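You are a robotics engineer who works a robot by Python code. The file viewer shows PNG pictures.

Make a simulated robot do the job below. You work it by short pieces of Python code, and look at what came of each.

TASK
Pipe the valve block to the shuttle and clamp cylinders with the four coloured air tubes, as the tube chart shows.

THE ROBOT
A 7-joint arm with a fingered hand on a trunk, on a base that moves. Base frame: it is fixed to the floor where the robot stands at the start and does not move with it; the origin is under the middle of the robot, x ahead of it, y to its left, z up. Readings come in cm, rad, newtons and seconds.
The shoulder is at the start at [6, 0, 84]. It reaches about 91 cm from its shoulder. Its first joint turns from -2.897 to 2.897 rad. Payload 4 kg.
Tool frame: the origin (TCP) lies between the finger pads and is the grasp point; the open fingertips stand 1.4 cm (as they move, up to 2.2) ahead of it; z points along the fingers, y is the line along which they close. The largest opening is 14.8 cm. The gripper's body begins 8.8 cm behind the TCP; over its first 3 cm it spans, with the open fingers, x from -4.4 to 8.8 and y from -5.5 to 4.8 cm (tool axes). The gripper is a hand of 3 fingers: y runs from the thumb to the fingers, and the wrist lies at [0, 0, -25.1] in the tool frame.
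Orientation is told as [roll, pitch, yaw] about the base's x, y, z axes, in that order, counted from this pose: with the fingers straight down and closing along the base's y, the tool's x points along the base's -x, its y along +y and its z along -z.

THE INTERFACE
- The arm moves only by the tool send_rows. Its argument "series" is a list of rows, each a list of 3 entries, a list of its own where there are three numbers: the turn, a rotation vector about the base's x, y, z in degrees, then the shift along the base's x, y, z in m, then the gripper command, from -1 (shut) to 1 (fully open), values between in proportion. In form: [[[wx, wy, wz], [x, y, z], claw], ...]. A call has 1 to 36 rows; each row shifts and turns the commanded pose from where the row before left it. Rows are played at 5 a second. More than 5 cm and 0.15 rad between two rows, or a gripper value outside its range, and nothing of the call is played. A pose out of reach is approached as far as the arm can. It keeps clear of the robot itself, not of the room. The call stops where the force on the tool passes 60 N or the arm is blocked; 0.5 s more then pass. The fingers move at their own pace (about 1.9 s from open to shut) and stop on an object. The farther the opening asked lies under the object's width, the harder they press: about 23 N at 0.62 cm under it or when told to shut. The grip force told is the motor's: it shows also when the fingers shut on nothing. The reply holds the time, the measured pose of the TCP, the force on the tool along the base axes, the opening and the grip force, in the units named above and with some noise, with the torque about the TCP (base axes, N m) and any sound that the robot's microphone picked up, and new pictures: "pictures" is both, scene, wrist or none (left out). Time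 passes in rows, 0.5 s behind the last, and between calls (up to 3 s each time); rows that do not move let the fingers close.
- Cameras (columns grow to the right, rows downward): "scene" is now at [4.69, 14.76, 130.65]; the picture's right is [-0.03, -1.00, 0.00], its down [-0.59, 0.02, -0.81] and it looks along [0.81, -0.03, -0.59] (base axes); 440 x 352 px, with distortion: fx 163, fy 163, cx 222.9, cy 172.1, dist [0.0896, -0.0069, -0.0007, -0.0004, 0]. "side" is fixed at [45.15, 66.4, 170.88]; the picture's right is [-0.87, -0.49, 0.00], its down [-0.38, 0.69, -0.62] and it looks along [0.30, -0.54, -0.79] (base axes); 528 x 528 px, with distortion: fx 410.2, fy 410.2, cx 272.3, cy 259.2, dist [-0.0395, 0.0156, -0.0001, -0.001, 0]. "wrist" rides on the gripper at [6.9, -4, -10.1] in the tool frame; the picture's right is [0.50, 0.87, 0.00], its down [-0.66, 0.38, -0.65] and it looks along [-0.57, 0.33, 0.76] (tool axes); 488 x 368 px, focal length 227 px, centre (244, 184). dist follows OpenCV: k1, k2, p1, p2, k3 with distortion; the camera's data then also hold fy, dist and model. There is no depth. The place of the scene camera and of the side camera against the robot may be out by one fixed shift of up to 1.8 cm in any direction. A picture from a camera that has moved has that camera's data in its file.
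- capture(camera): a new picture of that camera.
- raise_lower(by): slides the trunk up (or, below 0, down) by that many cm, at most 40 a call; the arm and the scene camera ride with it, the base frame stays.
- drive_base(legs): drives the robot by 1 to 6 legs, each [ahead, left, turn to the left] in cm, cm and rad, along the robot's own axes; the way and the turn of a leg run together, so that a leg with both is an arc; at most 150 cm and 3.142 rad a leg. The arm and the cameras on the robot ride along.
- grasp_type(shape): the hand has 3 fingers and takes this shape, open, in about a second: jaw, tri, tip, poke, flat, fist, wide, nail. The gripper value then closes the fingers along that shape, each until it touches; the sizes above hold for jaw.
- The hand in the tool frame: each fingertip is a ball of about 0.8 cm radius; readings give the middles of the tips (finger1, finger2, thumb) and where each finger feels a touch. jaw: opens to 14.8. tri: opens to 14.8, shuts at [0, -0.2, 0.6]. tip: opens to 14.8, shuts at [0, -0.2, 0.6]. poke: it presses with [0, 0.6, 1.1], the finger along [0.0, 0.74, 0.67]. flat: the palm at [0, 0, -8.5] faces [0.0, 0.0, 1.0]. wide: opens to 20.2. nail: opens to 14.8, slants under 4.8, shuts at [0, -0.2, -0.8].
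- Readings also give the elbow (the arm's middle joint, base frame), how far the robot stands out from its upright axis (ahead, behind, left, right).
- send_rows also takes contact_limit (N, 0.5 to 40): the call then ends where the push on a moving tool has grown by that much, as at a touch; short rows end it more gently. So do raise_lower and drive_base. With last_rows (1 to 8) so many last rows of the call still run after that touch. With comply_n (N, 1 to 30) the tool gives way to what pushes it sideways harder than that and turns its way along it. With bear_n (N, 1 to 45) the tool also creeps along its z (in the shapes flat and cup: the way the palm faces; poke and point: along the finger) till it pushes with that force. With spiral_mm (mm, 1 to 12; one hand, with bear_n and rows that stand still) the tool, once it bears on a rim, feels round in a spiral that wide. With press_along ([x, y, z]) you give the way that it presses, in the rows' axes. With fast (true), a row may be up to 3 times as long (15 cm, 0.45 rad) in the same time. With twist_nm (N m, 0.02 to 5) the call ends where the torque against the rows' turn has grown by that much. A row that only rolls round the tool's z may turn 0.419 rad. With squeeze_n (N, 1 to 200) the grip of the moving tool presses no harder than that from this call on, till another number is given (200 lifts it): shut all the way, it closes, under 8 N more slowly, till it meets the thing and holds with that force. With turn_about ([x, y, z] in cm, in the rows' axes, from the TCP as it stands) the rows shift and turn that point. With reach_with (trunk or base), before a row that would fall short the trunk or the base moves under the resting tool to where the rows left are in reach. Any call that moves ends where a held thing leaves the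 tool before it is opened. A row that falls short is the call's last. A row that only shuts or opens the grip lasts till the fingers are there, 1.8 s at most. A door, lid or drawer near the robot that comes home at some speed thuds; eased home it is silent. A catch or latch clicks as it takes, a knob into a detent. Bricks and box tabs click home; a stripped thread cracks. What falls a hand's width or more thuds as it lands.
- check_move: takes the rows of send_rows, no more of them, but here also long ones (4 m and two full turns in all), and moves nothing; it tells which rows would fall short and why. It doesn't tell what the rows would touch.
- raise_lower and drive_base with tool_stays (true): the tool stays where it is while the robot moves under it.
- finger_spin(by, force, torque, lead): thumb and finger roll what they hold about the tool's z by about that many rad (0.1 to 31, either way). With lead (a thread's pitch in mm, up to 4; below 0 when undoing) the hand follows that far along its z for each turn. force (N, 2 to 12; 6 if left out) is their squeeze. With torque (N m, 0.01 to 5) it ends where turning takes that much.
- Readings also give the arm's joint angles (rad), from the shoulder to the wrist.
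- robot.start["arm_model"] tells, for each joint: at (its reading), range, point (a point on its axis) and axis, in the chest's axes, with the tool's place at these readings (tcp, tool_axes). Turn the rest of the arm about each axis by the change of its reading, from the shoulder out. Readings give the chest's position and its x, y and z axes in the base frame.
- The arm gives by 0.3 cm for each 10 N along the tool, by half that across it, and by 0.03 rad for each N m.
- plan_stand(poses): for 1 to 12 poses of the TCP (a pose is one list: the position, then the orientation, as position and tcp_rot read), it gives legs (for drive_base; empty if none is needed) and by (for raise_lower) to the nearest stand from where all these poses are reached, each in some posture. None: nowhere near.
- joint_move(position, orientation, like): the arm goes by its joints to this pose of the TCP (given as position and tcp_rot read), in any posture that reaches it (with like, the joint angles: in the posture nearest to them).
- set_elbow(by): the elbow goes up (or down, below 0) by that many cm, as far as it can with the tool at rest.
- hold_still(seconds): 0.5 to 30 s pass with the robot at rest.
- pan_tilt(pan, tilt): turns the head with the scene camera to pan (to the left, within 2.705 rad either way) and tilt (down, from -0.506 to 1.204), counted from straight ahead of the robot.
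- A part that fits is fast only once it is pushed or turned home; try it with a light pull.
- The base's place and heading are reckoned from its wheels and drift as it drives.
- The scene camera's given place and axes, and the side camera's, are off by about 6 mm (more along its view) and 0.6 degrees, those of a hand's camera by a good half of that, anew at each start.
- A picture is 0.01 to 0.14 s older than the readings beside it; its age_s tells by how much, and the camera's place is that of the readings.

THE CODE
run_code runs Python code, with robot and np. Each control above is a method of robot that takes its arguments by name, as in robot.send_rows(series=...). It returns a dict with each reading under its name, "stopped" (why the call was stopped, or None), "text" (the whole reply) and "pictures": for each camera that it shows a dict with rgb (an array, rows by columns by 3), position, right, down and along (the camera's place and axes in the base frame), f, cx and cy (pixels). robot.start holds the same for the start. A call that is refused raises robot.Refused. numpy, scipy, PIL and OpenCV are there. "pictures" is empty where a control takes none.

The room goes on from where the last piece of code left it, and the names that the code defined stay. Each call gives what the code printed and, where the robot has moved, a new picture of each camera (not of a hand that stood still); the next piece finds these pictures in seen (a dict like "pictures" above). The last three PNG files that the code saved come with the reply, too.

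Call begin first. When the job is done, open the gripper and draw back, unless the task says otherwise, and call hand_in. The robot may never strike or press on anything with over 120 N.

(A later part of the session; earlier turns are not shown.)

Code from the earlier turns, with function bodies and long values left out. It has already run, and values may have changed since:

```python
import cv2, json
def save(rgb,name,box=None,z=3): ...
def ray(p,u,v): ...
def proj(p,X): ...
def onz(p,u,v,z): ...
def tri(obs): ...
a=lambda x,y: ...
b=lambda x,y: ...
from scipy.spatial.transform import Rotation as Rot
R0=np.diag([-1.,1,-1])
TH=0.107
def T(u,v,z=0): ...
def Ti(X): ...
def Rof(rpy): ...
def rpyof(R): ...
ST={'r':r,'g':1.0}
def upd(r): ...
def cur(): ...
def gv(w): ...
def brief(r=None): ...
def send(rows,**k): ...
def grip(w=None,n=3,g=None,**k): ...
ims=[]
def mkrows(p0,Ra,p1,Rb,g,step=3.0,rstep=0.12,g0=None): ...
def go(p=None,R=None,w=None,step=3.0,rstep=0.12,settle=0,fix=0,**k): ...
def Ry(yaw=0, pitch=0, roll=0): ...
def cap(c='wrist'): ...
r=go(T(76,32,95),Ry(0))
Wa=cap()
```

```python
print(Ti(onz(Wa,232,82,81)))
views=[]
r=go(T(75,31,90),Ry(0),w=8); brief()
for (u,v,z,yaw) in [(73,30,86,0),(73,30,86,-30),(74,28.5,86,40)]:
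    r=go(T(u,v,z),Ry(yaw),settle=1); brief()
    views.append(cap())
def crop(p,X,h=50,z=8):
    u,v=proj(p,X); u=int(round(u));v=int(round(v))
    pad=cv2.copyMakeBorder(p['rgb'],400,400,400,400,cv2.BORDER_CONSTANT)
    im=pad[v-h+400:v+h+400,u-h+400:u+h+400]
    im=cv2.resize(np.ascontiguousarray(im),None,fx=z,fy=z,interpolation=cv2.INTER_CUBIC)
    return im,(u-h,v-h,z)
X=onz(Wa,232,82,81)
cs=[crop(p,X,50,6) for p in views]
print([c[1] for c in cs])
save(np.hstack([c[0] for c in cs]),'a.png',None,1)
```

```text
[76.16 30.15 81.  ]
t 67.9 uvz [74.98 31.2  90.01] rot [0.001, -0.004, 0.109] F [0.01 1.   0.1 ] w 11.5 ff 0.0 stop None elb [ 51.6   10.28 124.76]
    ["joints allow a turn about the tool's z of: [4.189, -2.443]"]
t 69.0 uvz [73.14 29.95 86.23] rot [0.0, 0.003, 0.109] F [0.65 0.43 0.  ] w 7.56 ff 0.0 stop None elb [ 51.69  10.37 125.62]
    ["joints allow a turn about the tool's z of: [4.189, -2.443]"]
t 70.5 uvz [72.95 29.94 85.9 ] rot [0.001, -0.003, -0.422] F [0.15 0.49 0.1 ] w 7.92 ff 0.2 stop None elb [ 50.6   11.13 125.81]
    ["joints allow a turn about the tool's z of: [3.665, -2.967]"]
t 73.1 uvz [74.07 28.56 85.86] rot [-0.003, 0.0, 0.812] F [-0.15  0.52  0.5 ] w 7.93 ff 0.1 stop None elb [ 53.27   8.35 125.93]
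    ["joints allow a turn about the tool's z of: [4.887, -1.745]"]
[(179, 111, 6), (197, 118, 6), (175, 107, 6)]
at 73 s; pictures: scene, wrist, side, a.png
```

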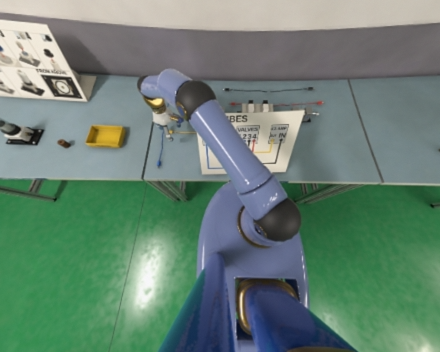

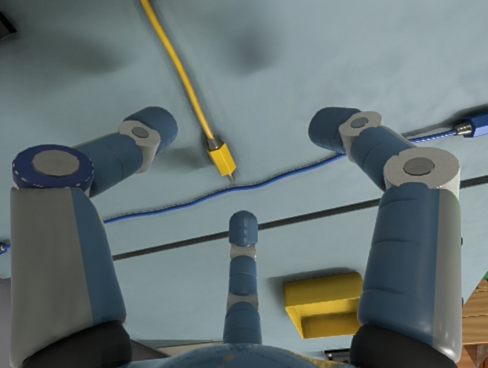

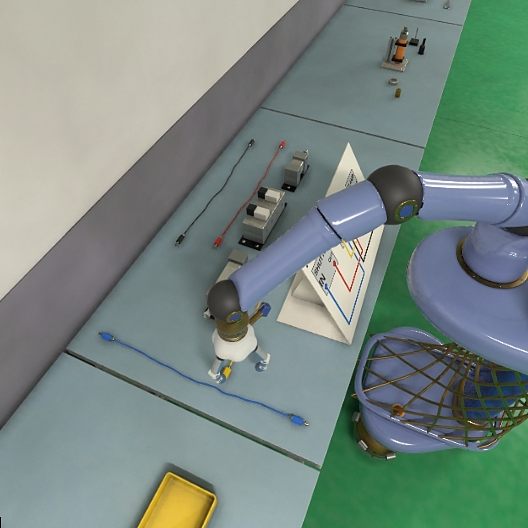

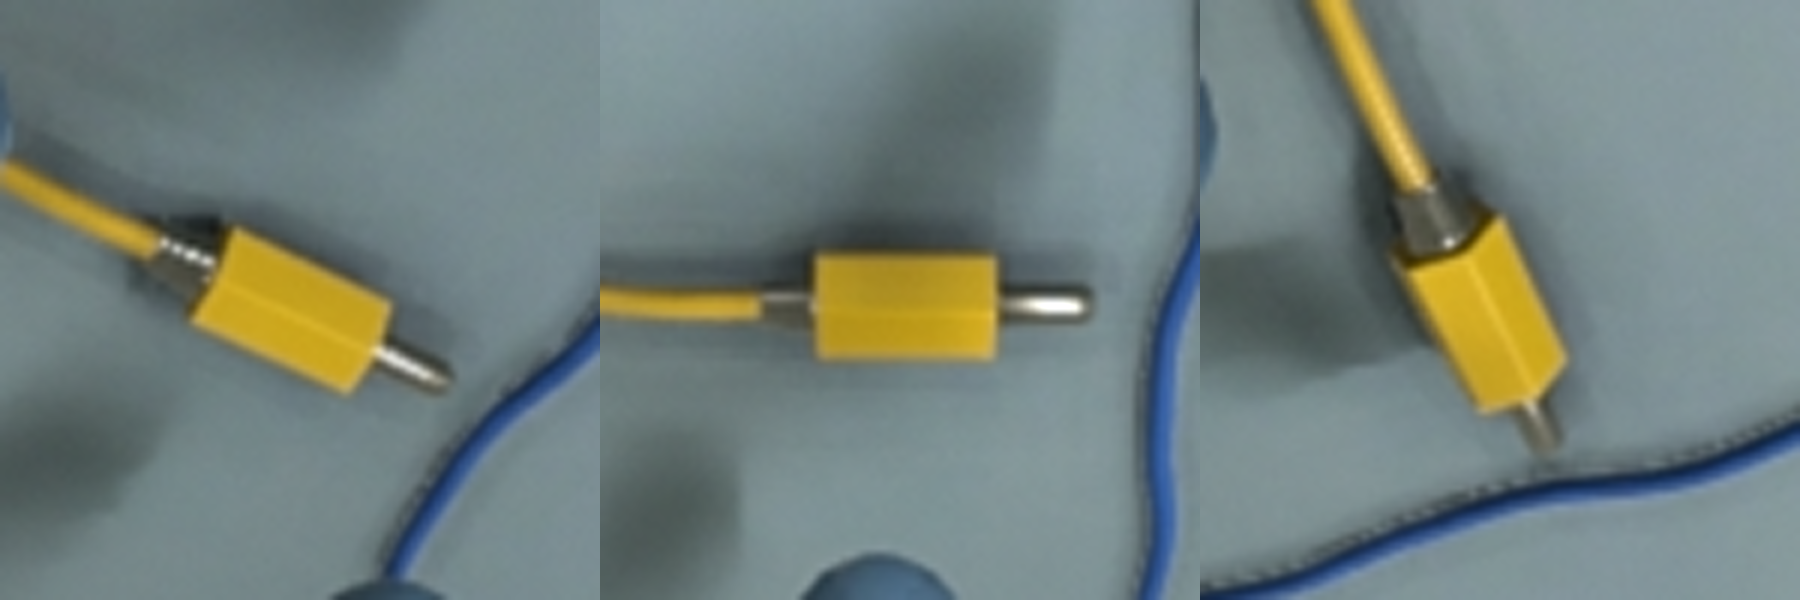

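```python
def px(c,x,y,off=0): 
    u0,v0,z=c[1]; return (u0+(x-off+.5)/z-.5, v0+(y+.5)/z-.5)
def o3(pts): return [(views[i],*px(cs[i],x,y,600*i)) for i,(x,y) in enumerate(pts)]
P={}
for n,pts in dict(tip=[(455,382),(1098,302),(1553,450)],
   rearBotNear=[(236,228),(814,252),(1503,216)], frontBotNear=[(392,303),(998,254),(1567,360)],
   rearTopNear=[(210,281),(815,311),(1465,264)], frontTopNear=[(375,358),(1000,314),(1530,397)],
   rearTopFar=[(191,321),(818,360),(1404,268)], frontTopFar=[(348,395),(995,360),(1482,414)]).items():
    X,e=tri(o3(pts)); P[n]=Ti(X); print(n,Ti(X),e)
```

```text
tip [76.5  32.91 80.65] [0.05, 0.07, 0.1]
rearBotNear [75.63 28.97 80.73] [0.07, 0.12, 0.1]
frontBotNear [75.73 31.45 80.62] [0.09, 0.09, 0.1]
rearTopNear [76.08 28.96 81.5 ] [0.14, 0.15, 0.17]
frontTopNear [76.27 31.47 81.24] [0.07, 0.08, 0.08]
rearTopFar [76.98 28.97 81.29] [0.05, 0.05, 0.07]
frontTopFar [76.96 31.42 81.37] [0.07, 0.07, 0.09]
at 73 s; pictures: none, as the robot has not moved
```

```python
r=go(T(74,29,95),Ry(0),w=5); 
r=go(T(75,27,95),Ry(-110),settle=1); brief()
V1=cap(); save(V1['rgb'],'a.png',None,2.5)
r=go(T(75,24,90),Ry(-70),settle=1); brief()
V2=cap(); save(V2['rgb'],'b.png',None,2.5)
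```

```text
t 78.3 uvz [75.05 26.94 95.13] rot [-0.002, 0.003, -1.813] F [0.81 0.01 0.5 ] w 4.98 ff 0.0 stop None elb [ 49.14  10.38 130.09]
    ["joints allow a turn about the tool's z of: [2.443, -4.363]"]
t 79.9 uvz [75.11 24.07 89.93] rot [-0.001, 0.0, -1.108] F [ 0.4  -0.04  0.3 ] w 4.98 ff 0.0 stop None elb [ 50.49   8.69 129.84]
    ["joints allow a turn about the tool's z of: [3.142, -3.665]"]
at 80 s; pictures: scene, wrist, side, a.png, b.png
```

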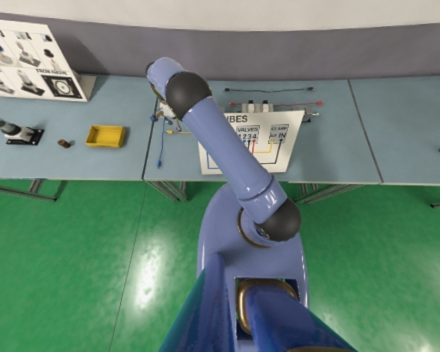

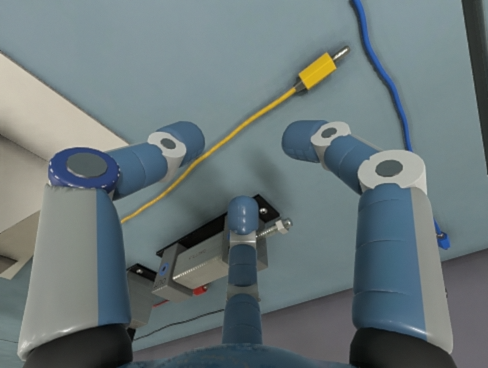

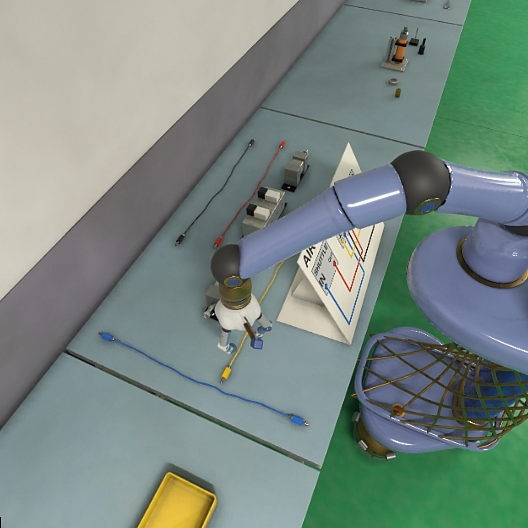

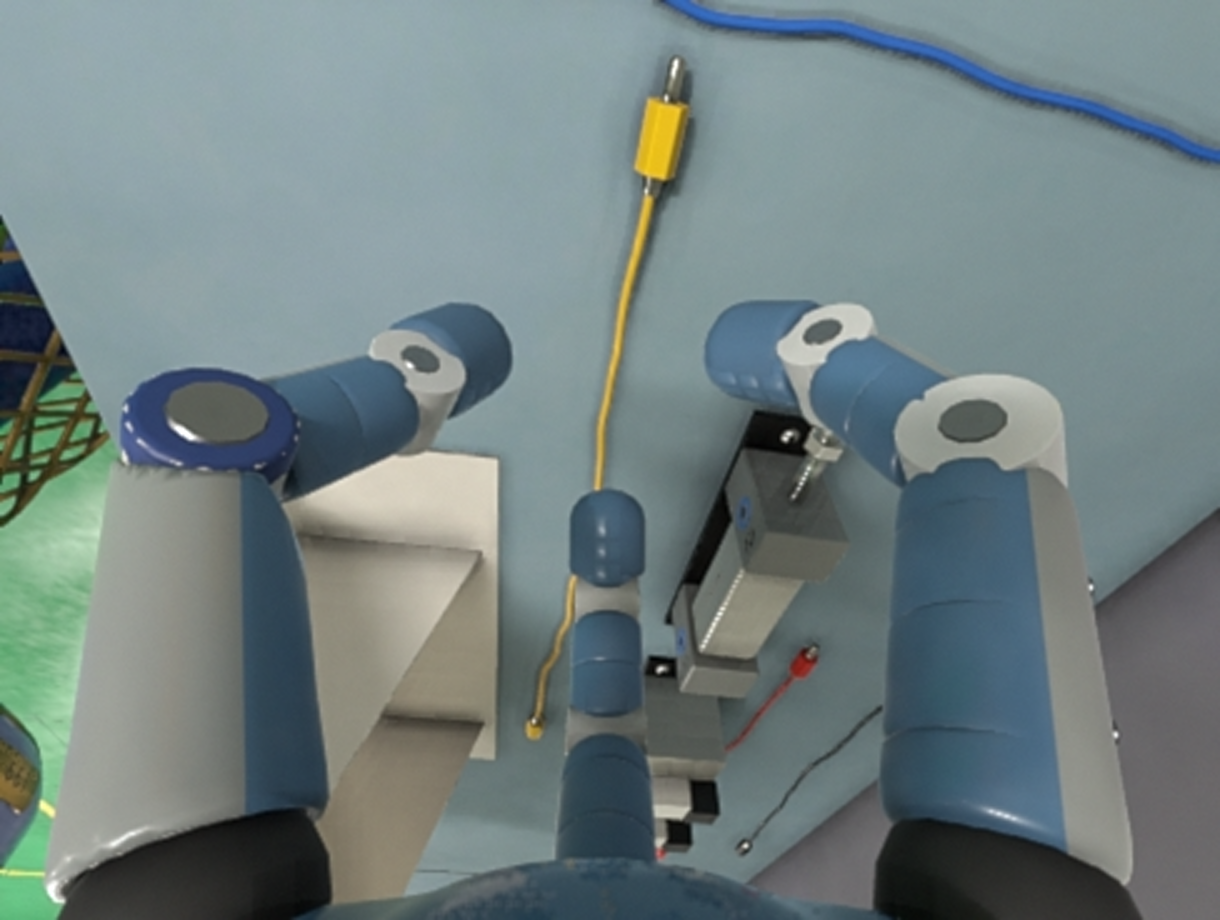

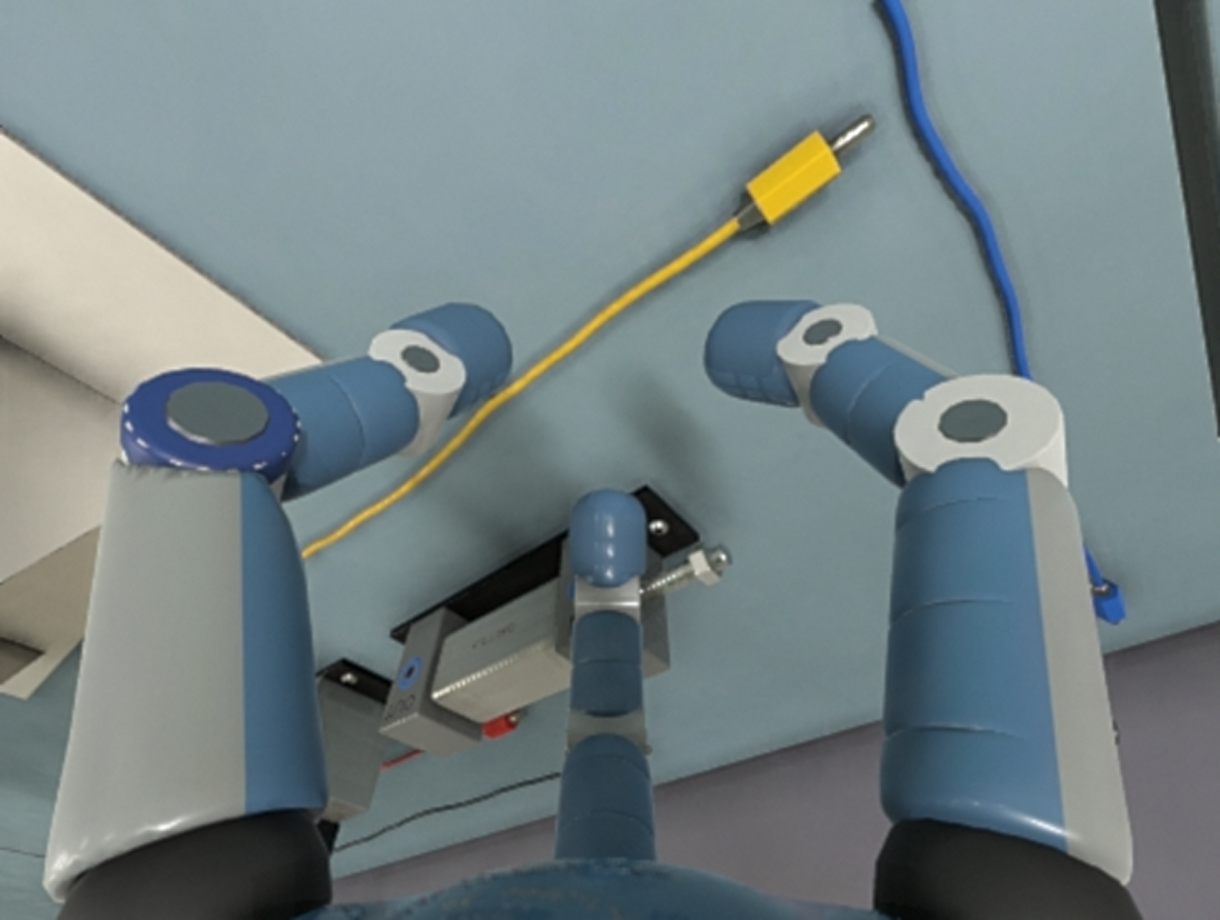

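```python
def onplane(p,u,v,n,X0):
    o,r=ray(p,u,v); n=np.array(n,float); return o+r*((np.array(X0)-o)@n)/(r@n)
q=lambda x,y,z=2.5:((x+.5)/z-.5,(y+.5)/z-.5)
for n,(x,y) in dict(footL=(498,457),footR=(495,758),g1=(482,552),g2=(483,722)).items(): print(n,Ti(onz(V1,*q(x,y),80.2)))
g1=onz(V1,*q(482,552),80.2);g2=onz(V1,*q(483,722),80.2)
print(Ti(onplane(V1,*q(330,790),T(0,1),g1)),Ti(onplane(V1,*q(402,895),T(0,1),g2)))
# camera in the tool frame
def totool(p,r):
    R=Rof(r['tcp_rot']); P0=np.array(r['position'])
    d=dict(p); d['position']=R.T@(p['position']-P0)
    for k in('right','down','along'): d[k]=R.T@p[k]
    return d
CT=totool(V2,ST['r']); print(CT['position'],CT['right'],CT['down'],CT['along'])
# thumb (plane x=0); discs stand about 0.9 toward the camera
for n,(x,y,h) in dict(dip=(420,358,.85),pip=(216,412,1.0),base=(190,860,0.5)).items(): print(n,onplane(CT,*q(x,y),[1,0,0],[h,0,0]))
print(ST['r']['fingertips'])
print(proj(CT,ST['r']['fingertips'])*2.5)
```

```text
footL [71.03 12.76 80.2 ]
footR [ 72.56 -29.44  80.2 ]
g1 [70.34  4.11 80.2 ]
g2 [ 71.08 -21.23  80.2 ]
[65.89  4.11 95.15] [ 67.21 -21.23  93.85]
[  6.87  -4.03 -10.23] [0.5  0.87 0.  ] [-0.66  0.38 -0.65] [-0.57  0.33  0.76]
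dip [ 0.85 -4.37 -1.67]
pip [ 1.   -6.16 -4.66]
base [ 0.5  -4.27 -8.87]
[[2.82, 1.61, 0.61], [-2.8, 1.61, 0.69], [-0.04, -3.31, 0.58]]
[[742.3  354.34]
 [612.89 508.78]
 [480.59 356.29]]
at 80 s; pictures: none, as the robot has not moved
```

```python
def oor(r): return 'out of reach' in r['text']
r=go(T(79,22,92),Ry(-30),w=5,settle=1); brief()
PV=[]
for v in (20,12,6):
    r=go(T(79,v,90.5),Ry(-30),settle=2,contact_limit=8); brief()
    if r['stopped']: break
    PV.append(cap())
S=cap('side')
save(np.vstack([np.hstack([p['rgb'] for p in PV[:2]]),np.hstack([PV[2]['rgb'],S['rgb'][100:468,20:508]])]),'a.png',None,1.7)
```

```text
t 81.5 uvz [78.83 21.85 91.95] rot [0.006, 0.006, -0.416] F [-0.2   0.02  0.6 ] w 4.98 ff 0.1 stop None elb [ 53.28   5.88 129.5 ]
    ["joints allow a turn about the tool's z of: [3.84, -2.793]"]
t 83.0 uvz [79.08 19.99 90.63] rot [-0.004, 0.0, -0.416] F [0.01 0.1  0.8 ] w 4.98 ff 0.2 stop None elb [ 53.56   5.38 129.65]
    ['mean force: [0.27, -0.14, -0.08]', "joints allow a turn about the tool's z of: [4.014, -2.793]"]
t 86.8 uvz [78.99 12.1  90.47] rot [0.002, -0.008, -0.417] F [-0.28 -0.77  0.6 ] w 4.98 ff 0.0 stop None elb [ 53.59   1.69 133.18]
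    ['mean force: [0.49, -0.1, -0.05]', "joints allow a turn about the tool's z of: [4.189, -2.967]"]
t 89.8 uvz [79.11  6.13 90.53] rot [-0.002, 0.001, -0.417] F [0.  0.  0.2] w 4.98 ff 0.0 stop None elb [ 53.69  -1.55 134.77]
    ['mean force: [-0.15, -0.11, -0.06]', "joints allow a turn about the tool's z of: [4.363, -2.967]"]
at 90 s; pictures: scene, wrist, side, a.png
```

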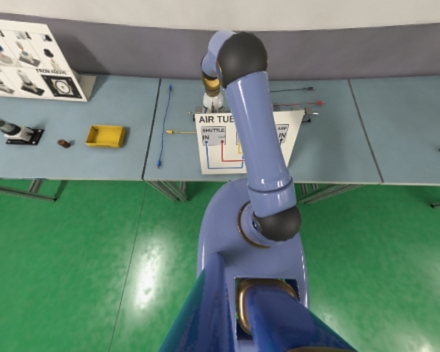

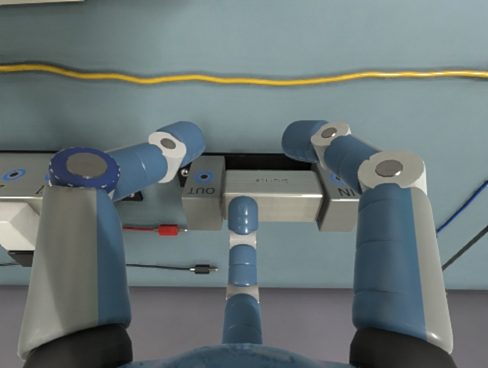

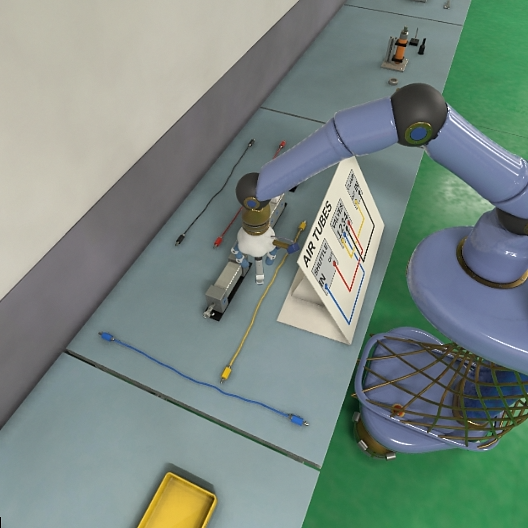

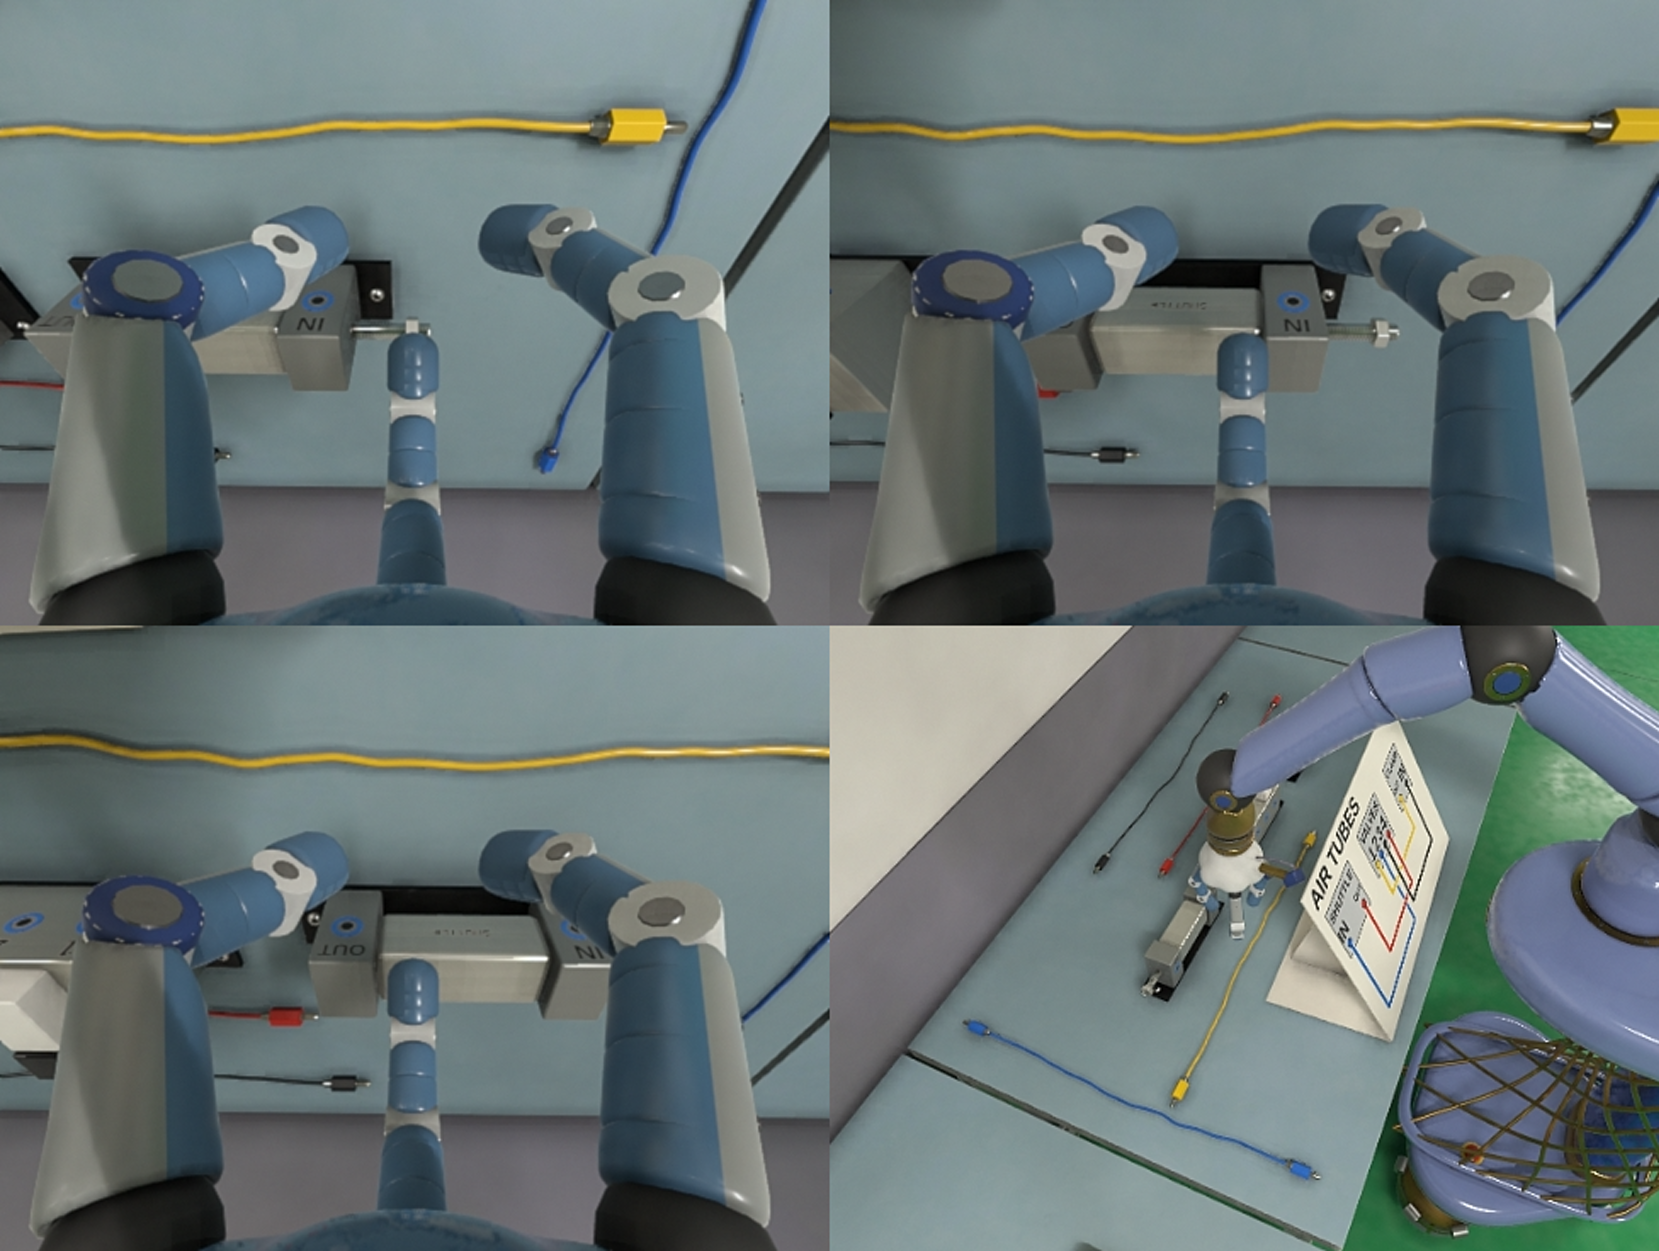

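```python
for v,z in ((-2,92),(-13,92),(-21,92),(-29,92),(-37,91),(-45,91)):
    r=go(T(79,v,z),Ry(-30),settle=2,contact_limit=8); brief()
    if r['stopped']: break
    PV.append(cap())
save(np.vstack([np.hstack([p['rgb'][60:300] for p in PV[i:i+2]]) for i in (3,5,7)]),'a.png',None,1.9)
```

```text
t 93.7 uvz [79.17 -2.14 92.04] rot [-0.002, 0.001, -0.417] F [-0.1   0.01 -0.1 ] w 4.98 ff 0.0 stop None elb [ 53.57  -5.9  136.43]
    ['mean force: [0.1, 0.35, -0.26]', "joints allow a turn about the tool's z of: [4.538, -2.793]"]
t 98.6 uvz [ 78.68 -12.94  91.89] rot [-0.002, 0.001, -0.417] F [ 0.1  -0.01 -0.4 ] w 4.98 ff 0.2 stop None elb [ 53.46 -11.7  137.25]
    ['mean force: [-0.05, 0.3, -0.08]', "joints allow a turn about the tool's z of: [4.887, -2.618]"]
t 102.8 uvz [ 78.95 -21.03  92.  ] rot [0.009, -0.003, -0.417] F [-0.11 -0.09 -0.3 ] w 4.98 ff 0.1 stop None elb [ 53.83 -15.6  137.03]
    ['mean force: [0.09, -0.1, -0.18]', "joints allow a turn about the tool's z of: [4.887, -2.443]"]
t 106.5 uvz [ 79.17 -29.09  91.99] rot [-0.002, 0.003, -0.42] F [-1.08  0.22  0.5 ] w 4.98 ff 0.0 stop None elb [ 54.05 -19.4  135.54]
    ['mean force: [-0.04, -0.2, -0.14]', "joints allow a turn about the tool's z of: [5.061, -2.269]"]
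t 110.3 uvz [ 79.05 -36.89  90.95] rot [-0.002, 0.003, -0.42] F [ 0.09 -0.11  0.  ] w 4.98 ff 0.1 stop None elb [ 54.41 -23.65 132.58]
    ['mean force: [-0.01, -0.19, 0.21]', "joints allow a turn about the tool's z of: [5.061, -1.92]"]
t 114.2 uvz [ 78.91 -44.86  91.06] rot [0.001, 0.001, -0.411] F [ 0.49  0.85 -0.1 ] w 4.98 ff 0.1 stop None elb [ 54.02 -28.46 128.94]
    ['mean force: [-0.42, 0.12, 0.12]', "joints allow a turn about the tool's z of: [5.061, -1.745]"]
at 114 s; pictures: scene, wrist, side, a.png
```

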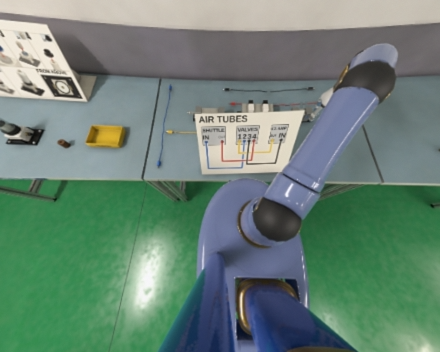

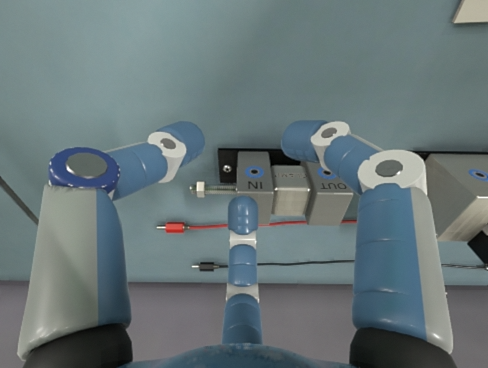

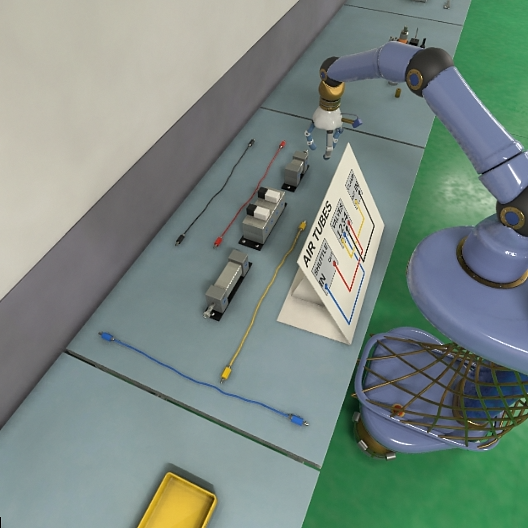

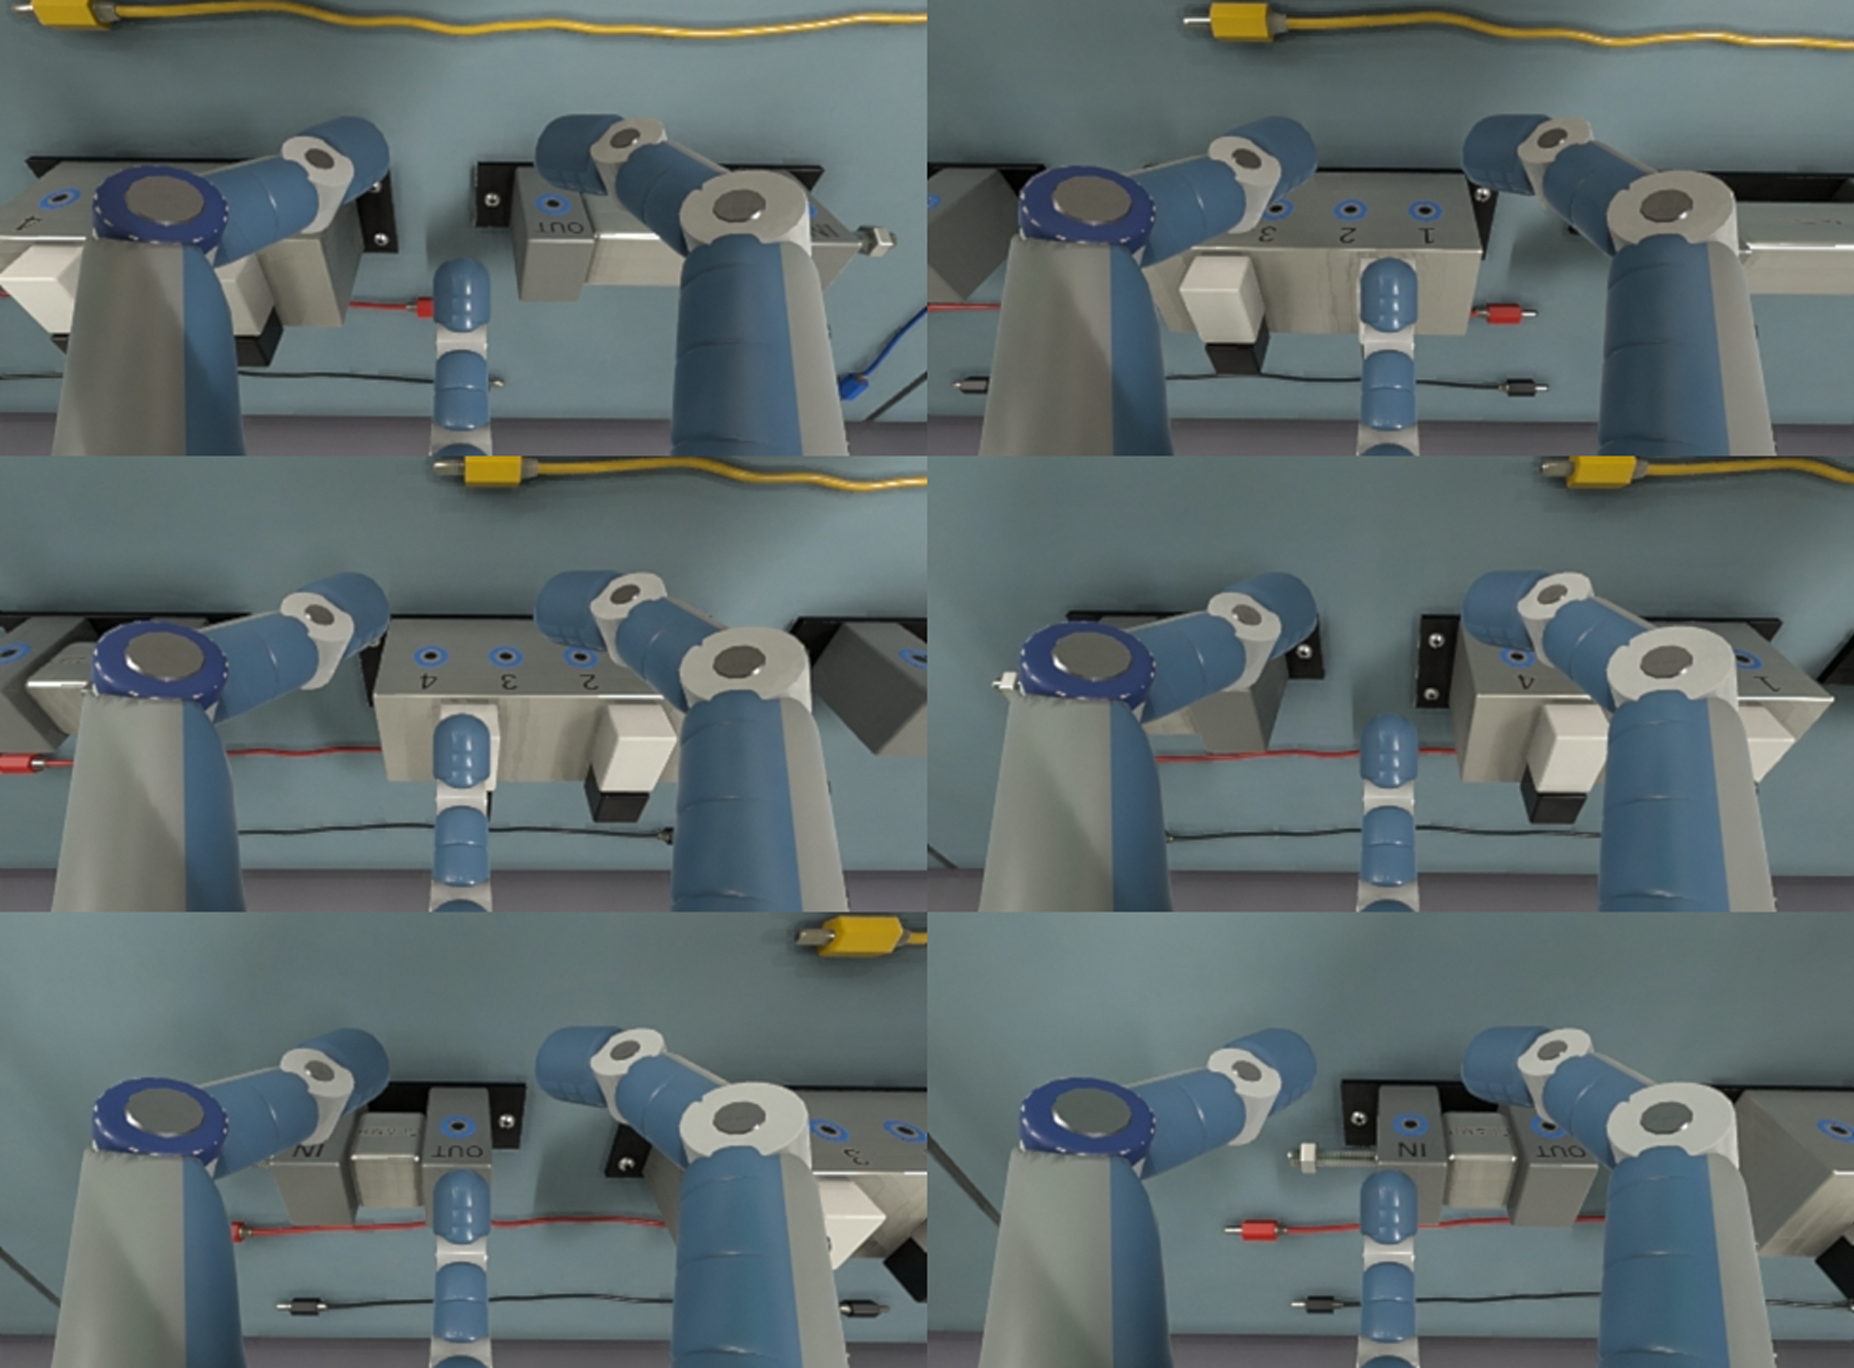

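```python
m=lambda i,x,y:(PV[i],((x-(927 if i%2==0 else 0))+.5)/1.9-.5,(y-456*((i-3)//2)+.5)/1.9-.5+60)
m0=lambda i,x,y:(PV[i],((x-(829.6 if i==1 else 0))+.5)/1.7-.5,(y-(625.6 if i==2 else 0)+.5)/1.7-.5)
def refine(o,h=6):
    p,u,v=o; im=p['rgb'].astype(float)
    for it in range(3):
        iu,iv=int(round(u)),int(round(v)); hh=4
        g=im[iv-hh:iv+hh+1,iu-hh:iu+hh+1].max(2)
        w=np.clip((g.min()+0.6*(np.median(g)-g.min()))-g,0,None)
        yy,xx=np.mgrid[-hh:hh+1,-hh:hh+1]
        u=iu+(w*xx).sum()/w.sum(); v=iv+(w*yy).sum()/w.sum()
    return p,u,v
OBS=dict(sIN=[m0(0,318,300),m0(1,1293,301)],sOUT=[m0(2,345,925),m(3,552,203)],
 v1=[m(4,1424,210),m(6,1742,660)],v2=[m0(2,24,923),m(4,1350,210),m(5,581,657)],v3=[m(4,1277,209),m(5,506,656),m(7,905,1130)],
 v4=[m(3,59,198),m(5,430,656),m(6,1517,656),m(7,829,1130),m(8,1838,1129)],cOUT=[m(7,457,1126),m(8,1549,1127),m(5,10,652)],cIN=[m(8,1410,1124)])
for n,o in OBS.items():
    o=[refine(x) for x in o]; OBS[n]=o
    if len(o)>1: X,e=tri(o); print(n,Ti(X),e)
print('valve top edge',[ (Ti(X),e) for X,e in [tri([m(5,375,694),m(6,1462,694)]),tri([m(4,1481,250),m(6,1832,700)])]])
print('sh top',[ (Ti(X),e) for X,e in [tri([m0(0,352,342),m0(1,1327,340)]),tri([m0(0,347,389),m0(1,1318,390)])]])
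print('white top',[ (Ti(X),e) for X,e in [tri([m(5,611,738),m(4,1362,290)])]])
```

```text
sIN [84.17 14.61 84.55] [0.04, 0.04]
sOUT [84.27  2.23 84.19] [0.04, 0.04]
v1 [ 84.15 -11.23  84.3 ] [0.0, 0.0]
v2 [ 84.06 -15.13  84.25] [0.1, 0.1, 0.06]
v3 [ 82.23 -18.59  86.79] [0.53, 0.72, 0.3]
v4 [ 83.4  -22.33  85.21] [0.48, 0.43, 0.72, 1.96, 1.09]
cOUT [ 80.83 -38.12  88.4 ] [1.1, 0.86, 0.44]
valve top edge [(array([ 85.26, -25.58,  85.77]), [0.01, 0.01]), (array([84.35, -8.74, 87.19]), [0.05, 0.05])]
sh top [(array([85.86, 16.47, 85.93]), [0.12, 0.12]), (array([88.31, 16.11, 87.28]), [0.04, 0.04])]
white top [(array([ 85.78, -14.3 ,  88.33]), [0.0, 0.0])]
at 114 s; pictures: none, as the robot has not moved
```

```python
OBS['v3']=[refine(x) for x in [m(4,1277,209),m(5,506,656),m(7,829,1130)]]
OBS['v4']=[refine(x) for x in [m(3,59,198),m(5,430,656),m(6,1517,656)]]
OBS['cOUT']=[refine(x) for x in [m(7,457,1126),m(8,1549,1127)]]
OBS['cIN']=[refine(x) for x in [m(8,1410,1124),m(5,10,652)]]
for n in('v3','v4','cOUT','cIN'):
    X,e=tri(OBS[n]); print(n,Ti(X),e)
r=go(T(72,-50,100),Ry(-30),w=14.8); brief()
Rl=Ry(90,0,25)
print(robot.check_move(series=[[list(map(float,a)),list(map(float,b)),c] for a,b,c in mkrows(*cur(),T(62,-52,100),Rl,1.0,10,0.4)])['text'])
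```

```text
v3 [ 84.05 -18.92  84.38] [0.08, 0.12, 0.13]
v4 [ 84.01 -22.78  84.24] [0.02, 0.05, 0.05]
cOUT [ 84.08 -37.1   84.26] [0.02, 0.02]
cIN [ 83.76 -43.94  84.39] [0.12, 0.12]
t 115.6 uvz [ 71.99 -50.29  99.95] rot [0.001, -0.001, -0.411] F [ 0.89 -0.1   0.  ] w 14.68 ff 0.0 stop None elb [ 49.13 -29.37 134.91]
    ["joints allow a turn about the tool's z of: [5.236, -1.571]"]
would fall short: row 6 (row 6: joint 6, 7 at its end (1 is at the shoulder); short by 1.9 cm and 0.384 rad; another posture of the arm reaches the last pose; with reach_with the robot looks for a place from which the rows are in reach)
fingertips at the last pose, as now bent (base frame): [[63.7, -51.7, 96.5], [62.4, -38.8, 102.6], [75.3, -44.0, 99.6]]
at 116 s; pictures: scene, wrist, side
```

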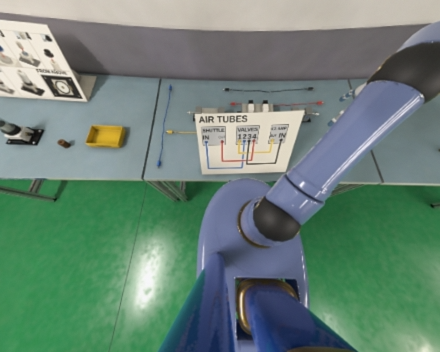

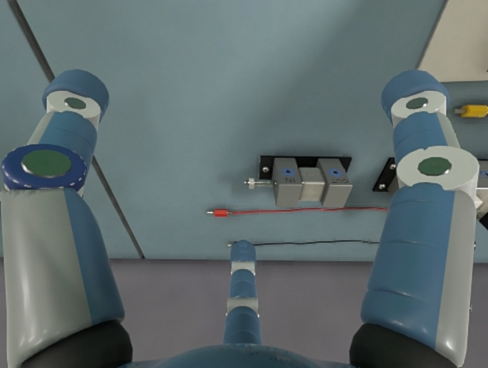

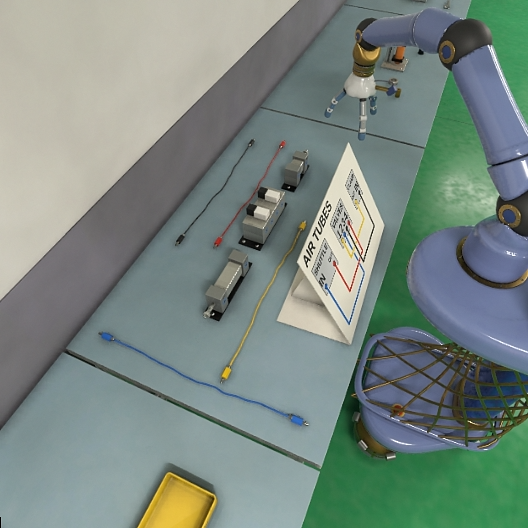

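```python
def chk(p,R):
    rows=[[list(map(float,a)),list(map(float,b)),float(c)] for a,b,c in mkrows(*cur(),p,R,ST['g'],6,0.25)]
    t=robot.check_move(series=rows)['text']; return t.split('\n')[0]
print(chk(T(55,-52,92),Ry(55,0,25)))
r=go(T(55,-52,92),Ry(55,0,25),settle=1); brief()
B1=cap(); save(B1['rgb'][::-1,::-1],'a.png',None,3)
```

```text
every row is in reach
t 118.7 uvz [ 54.86 -52.03  92.23] rot [0.257, -0.356, 1.015] F [-0.48  0.25 -0.1 ] w 14.79 ff 0.0 stop None elb [ 27.37 -45.27 119.45]
    ["joints allow a turn about the tool's z of: [6.283, 0.0]"]
at 119 s; pictures: scene, wrist, side, a.png
```

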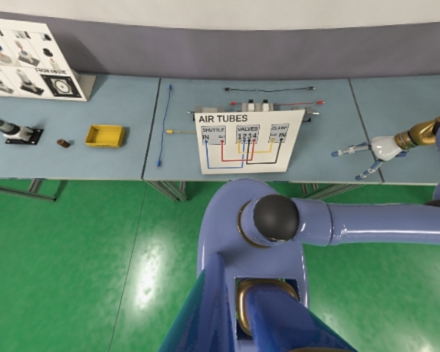

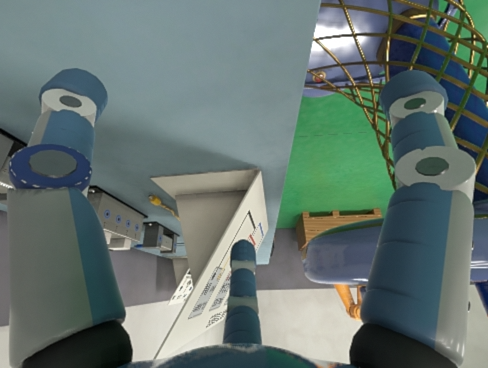

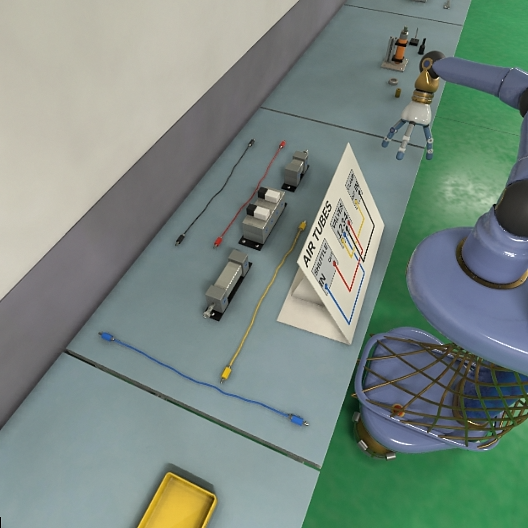

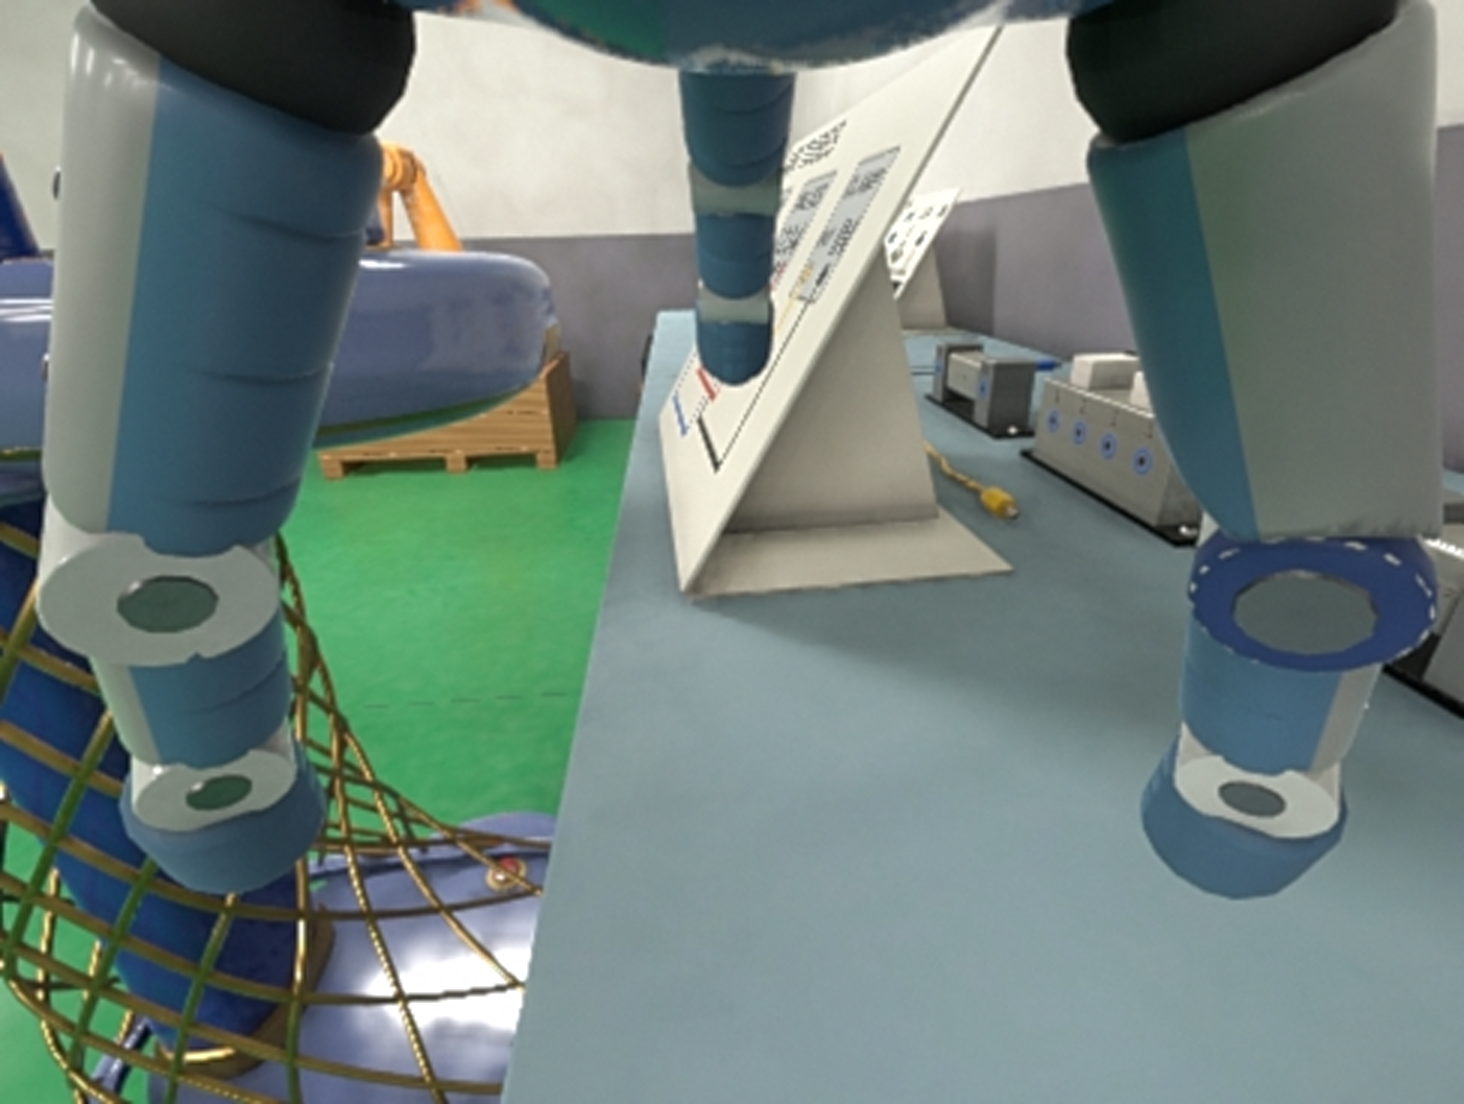

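```python
qf=lambda x,y,z=3:(487-((x+.5)/z-.5),367-((y+.5)/z-.5))
for n,(x,y,v) in dict(front=(557,330,-12),fb=(535,380,-14),bot=(420,432,-24),top=(500,253,-12),bot2=(330,445,-26),chartR_top=(1002,28,-29.5),chartR_bot=(688,598,-29.5),gus=(883,258,-21.2),lat=(310,680,-12),lat2=(400,820,-12)).items():
    print(n,Ti(onplane(B1,*qf(x,y),T(0,1),T(0,v))))
print(Ti(ST['r']['chest position']), ST['r']['joint angles'])
```

```text
front [ 46.  -12.   92.7]
fb [ 44.34 -14.    89.62]
bot [ 39.47 -24.    88.71]
top [ 42.88 -12.    97.82]
bot2 [ 35.39 -26.    88.72]
chartR_top [ 68.75 -29.5  105.82]
chartR_bot [ 54.04 -29.5   79.78]
gus [ 66.67 -21.2   96.86]
lat [ 21.44 -12.    65.07]
lat2 [ 25.22 -12.    48.61]
[ 21.94 -11.65 114.88] [1.691, 1.41, 1.34, 1.265, -0.953, 1.599, -3.014]
at 119 s; pictures: none, as the robot has not moved
```

```python
r=go(T(66,-50,100),Ry(0),w=4); brief()
r=upd(robot.drive_base(legs=[[7,0,0]],contact_limit=8)); brief(); print(Ti(r['chest position']),r['robot x, y, heading'])
r=go(T(80,-40,98),Ry(-30),w=4); brief()
r=go(T(80,28,98),Ry(-30),w=4,step=4); brief()
r=go(T(75,29,86),Ry(0),w=4,settle=2); brief()
Y1=cap(); save(Y1['rgb'],'a.png',None,2.5)
```

```text
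t 121.0 uvz [ 66.07 -49.76  99.89] rot [0.007, 0.001, 0.102] F [-0.07  0.31  0.7 ] w 4.09 ff 0.1 stop None elb [ 35.3  -41.02 130.18]
    ["joints allow a turn about the tool's z of: [5.934, -1.222]"]
t 123.0 uvz [ 73.08 -49.88  99.76] rot [0.006, 0.003, 0.108] F [ 0.39 -0.14 -0.1 ] w 4.02 ff 0.0 stop None elb [ 42.2  -40.86 130.08]
[ 28.98 -11.66 115.32] [29.64, -8.51, 0.112]
t 124.4 uvz [ 80.03 -39.89  97.93] rot [0.002, 0.003, -0.42] F [-0.2   0.02  0.3 ] w 4.02 ff 0.2 stop None elb [ 48.77 -38.08 131.71]
    ["joints allow a turn about the tool's z of: [5.236, -2.094]"]
t 128.2 uvz [79.91 28.01 98.01] rot [-0.007, -0.004, -0.419] F [-0.7   0.07 -0.5 ] w 4.02 ff 0.1 stop None elb [ 63.92   0.21 127.66]
    ["joints allow a turn about the tool's z of: [3.491, -3.142]"]
t 129.7 uvz [74.92 29.04 86.04] rot [0.005, -0.002, 0.114] F [-0.17  0.32  0.3 ] w 4.02 ff 0.2 stop None elb [ 65.64   0.03 122.92]
    ['mean force: [0.06, 0.27, -0.06]', "joints allow a turn about the tool's z of: [4.363, -2.793]"]
at 130 s; pictures: scene, wrist, side, a.png
```

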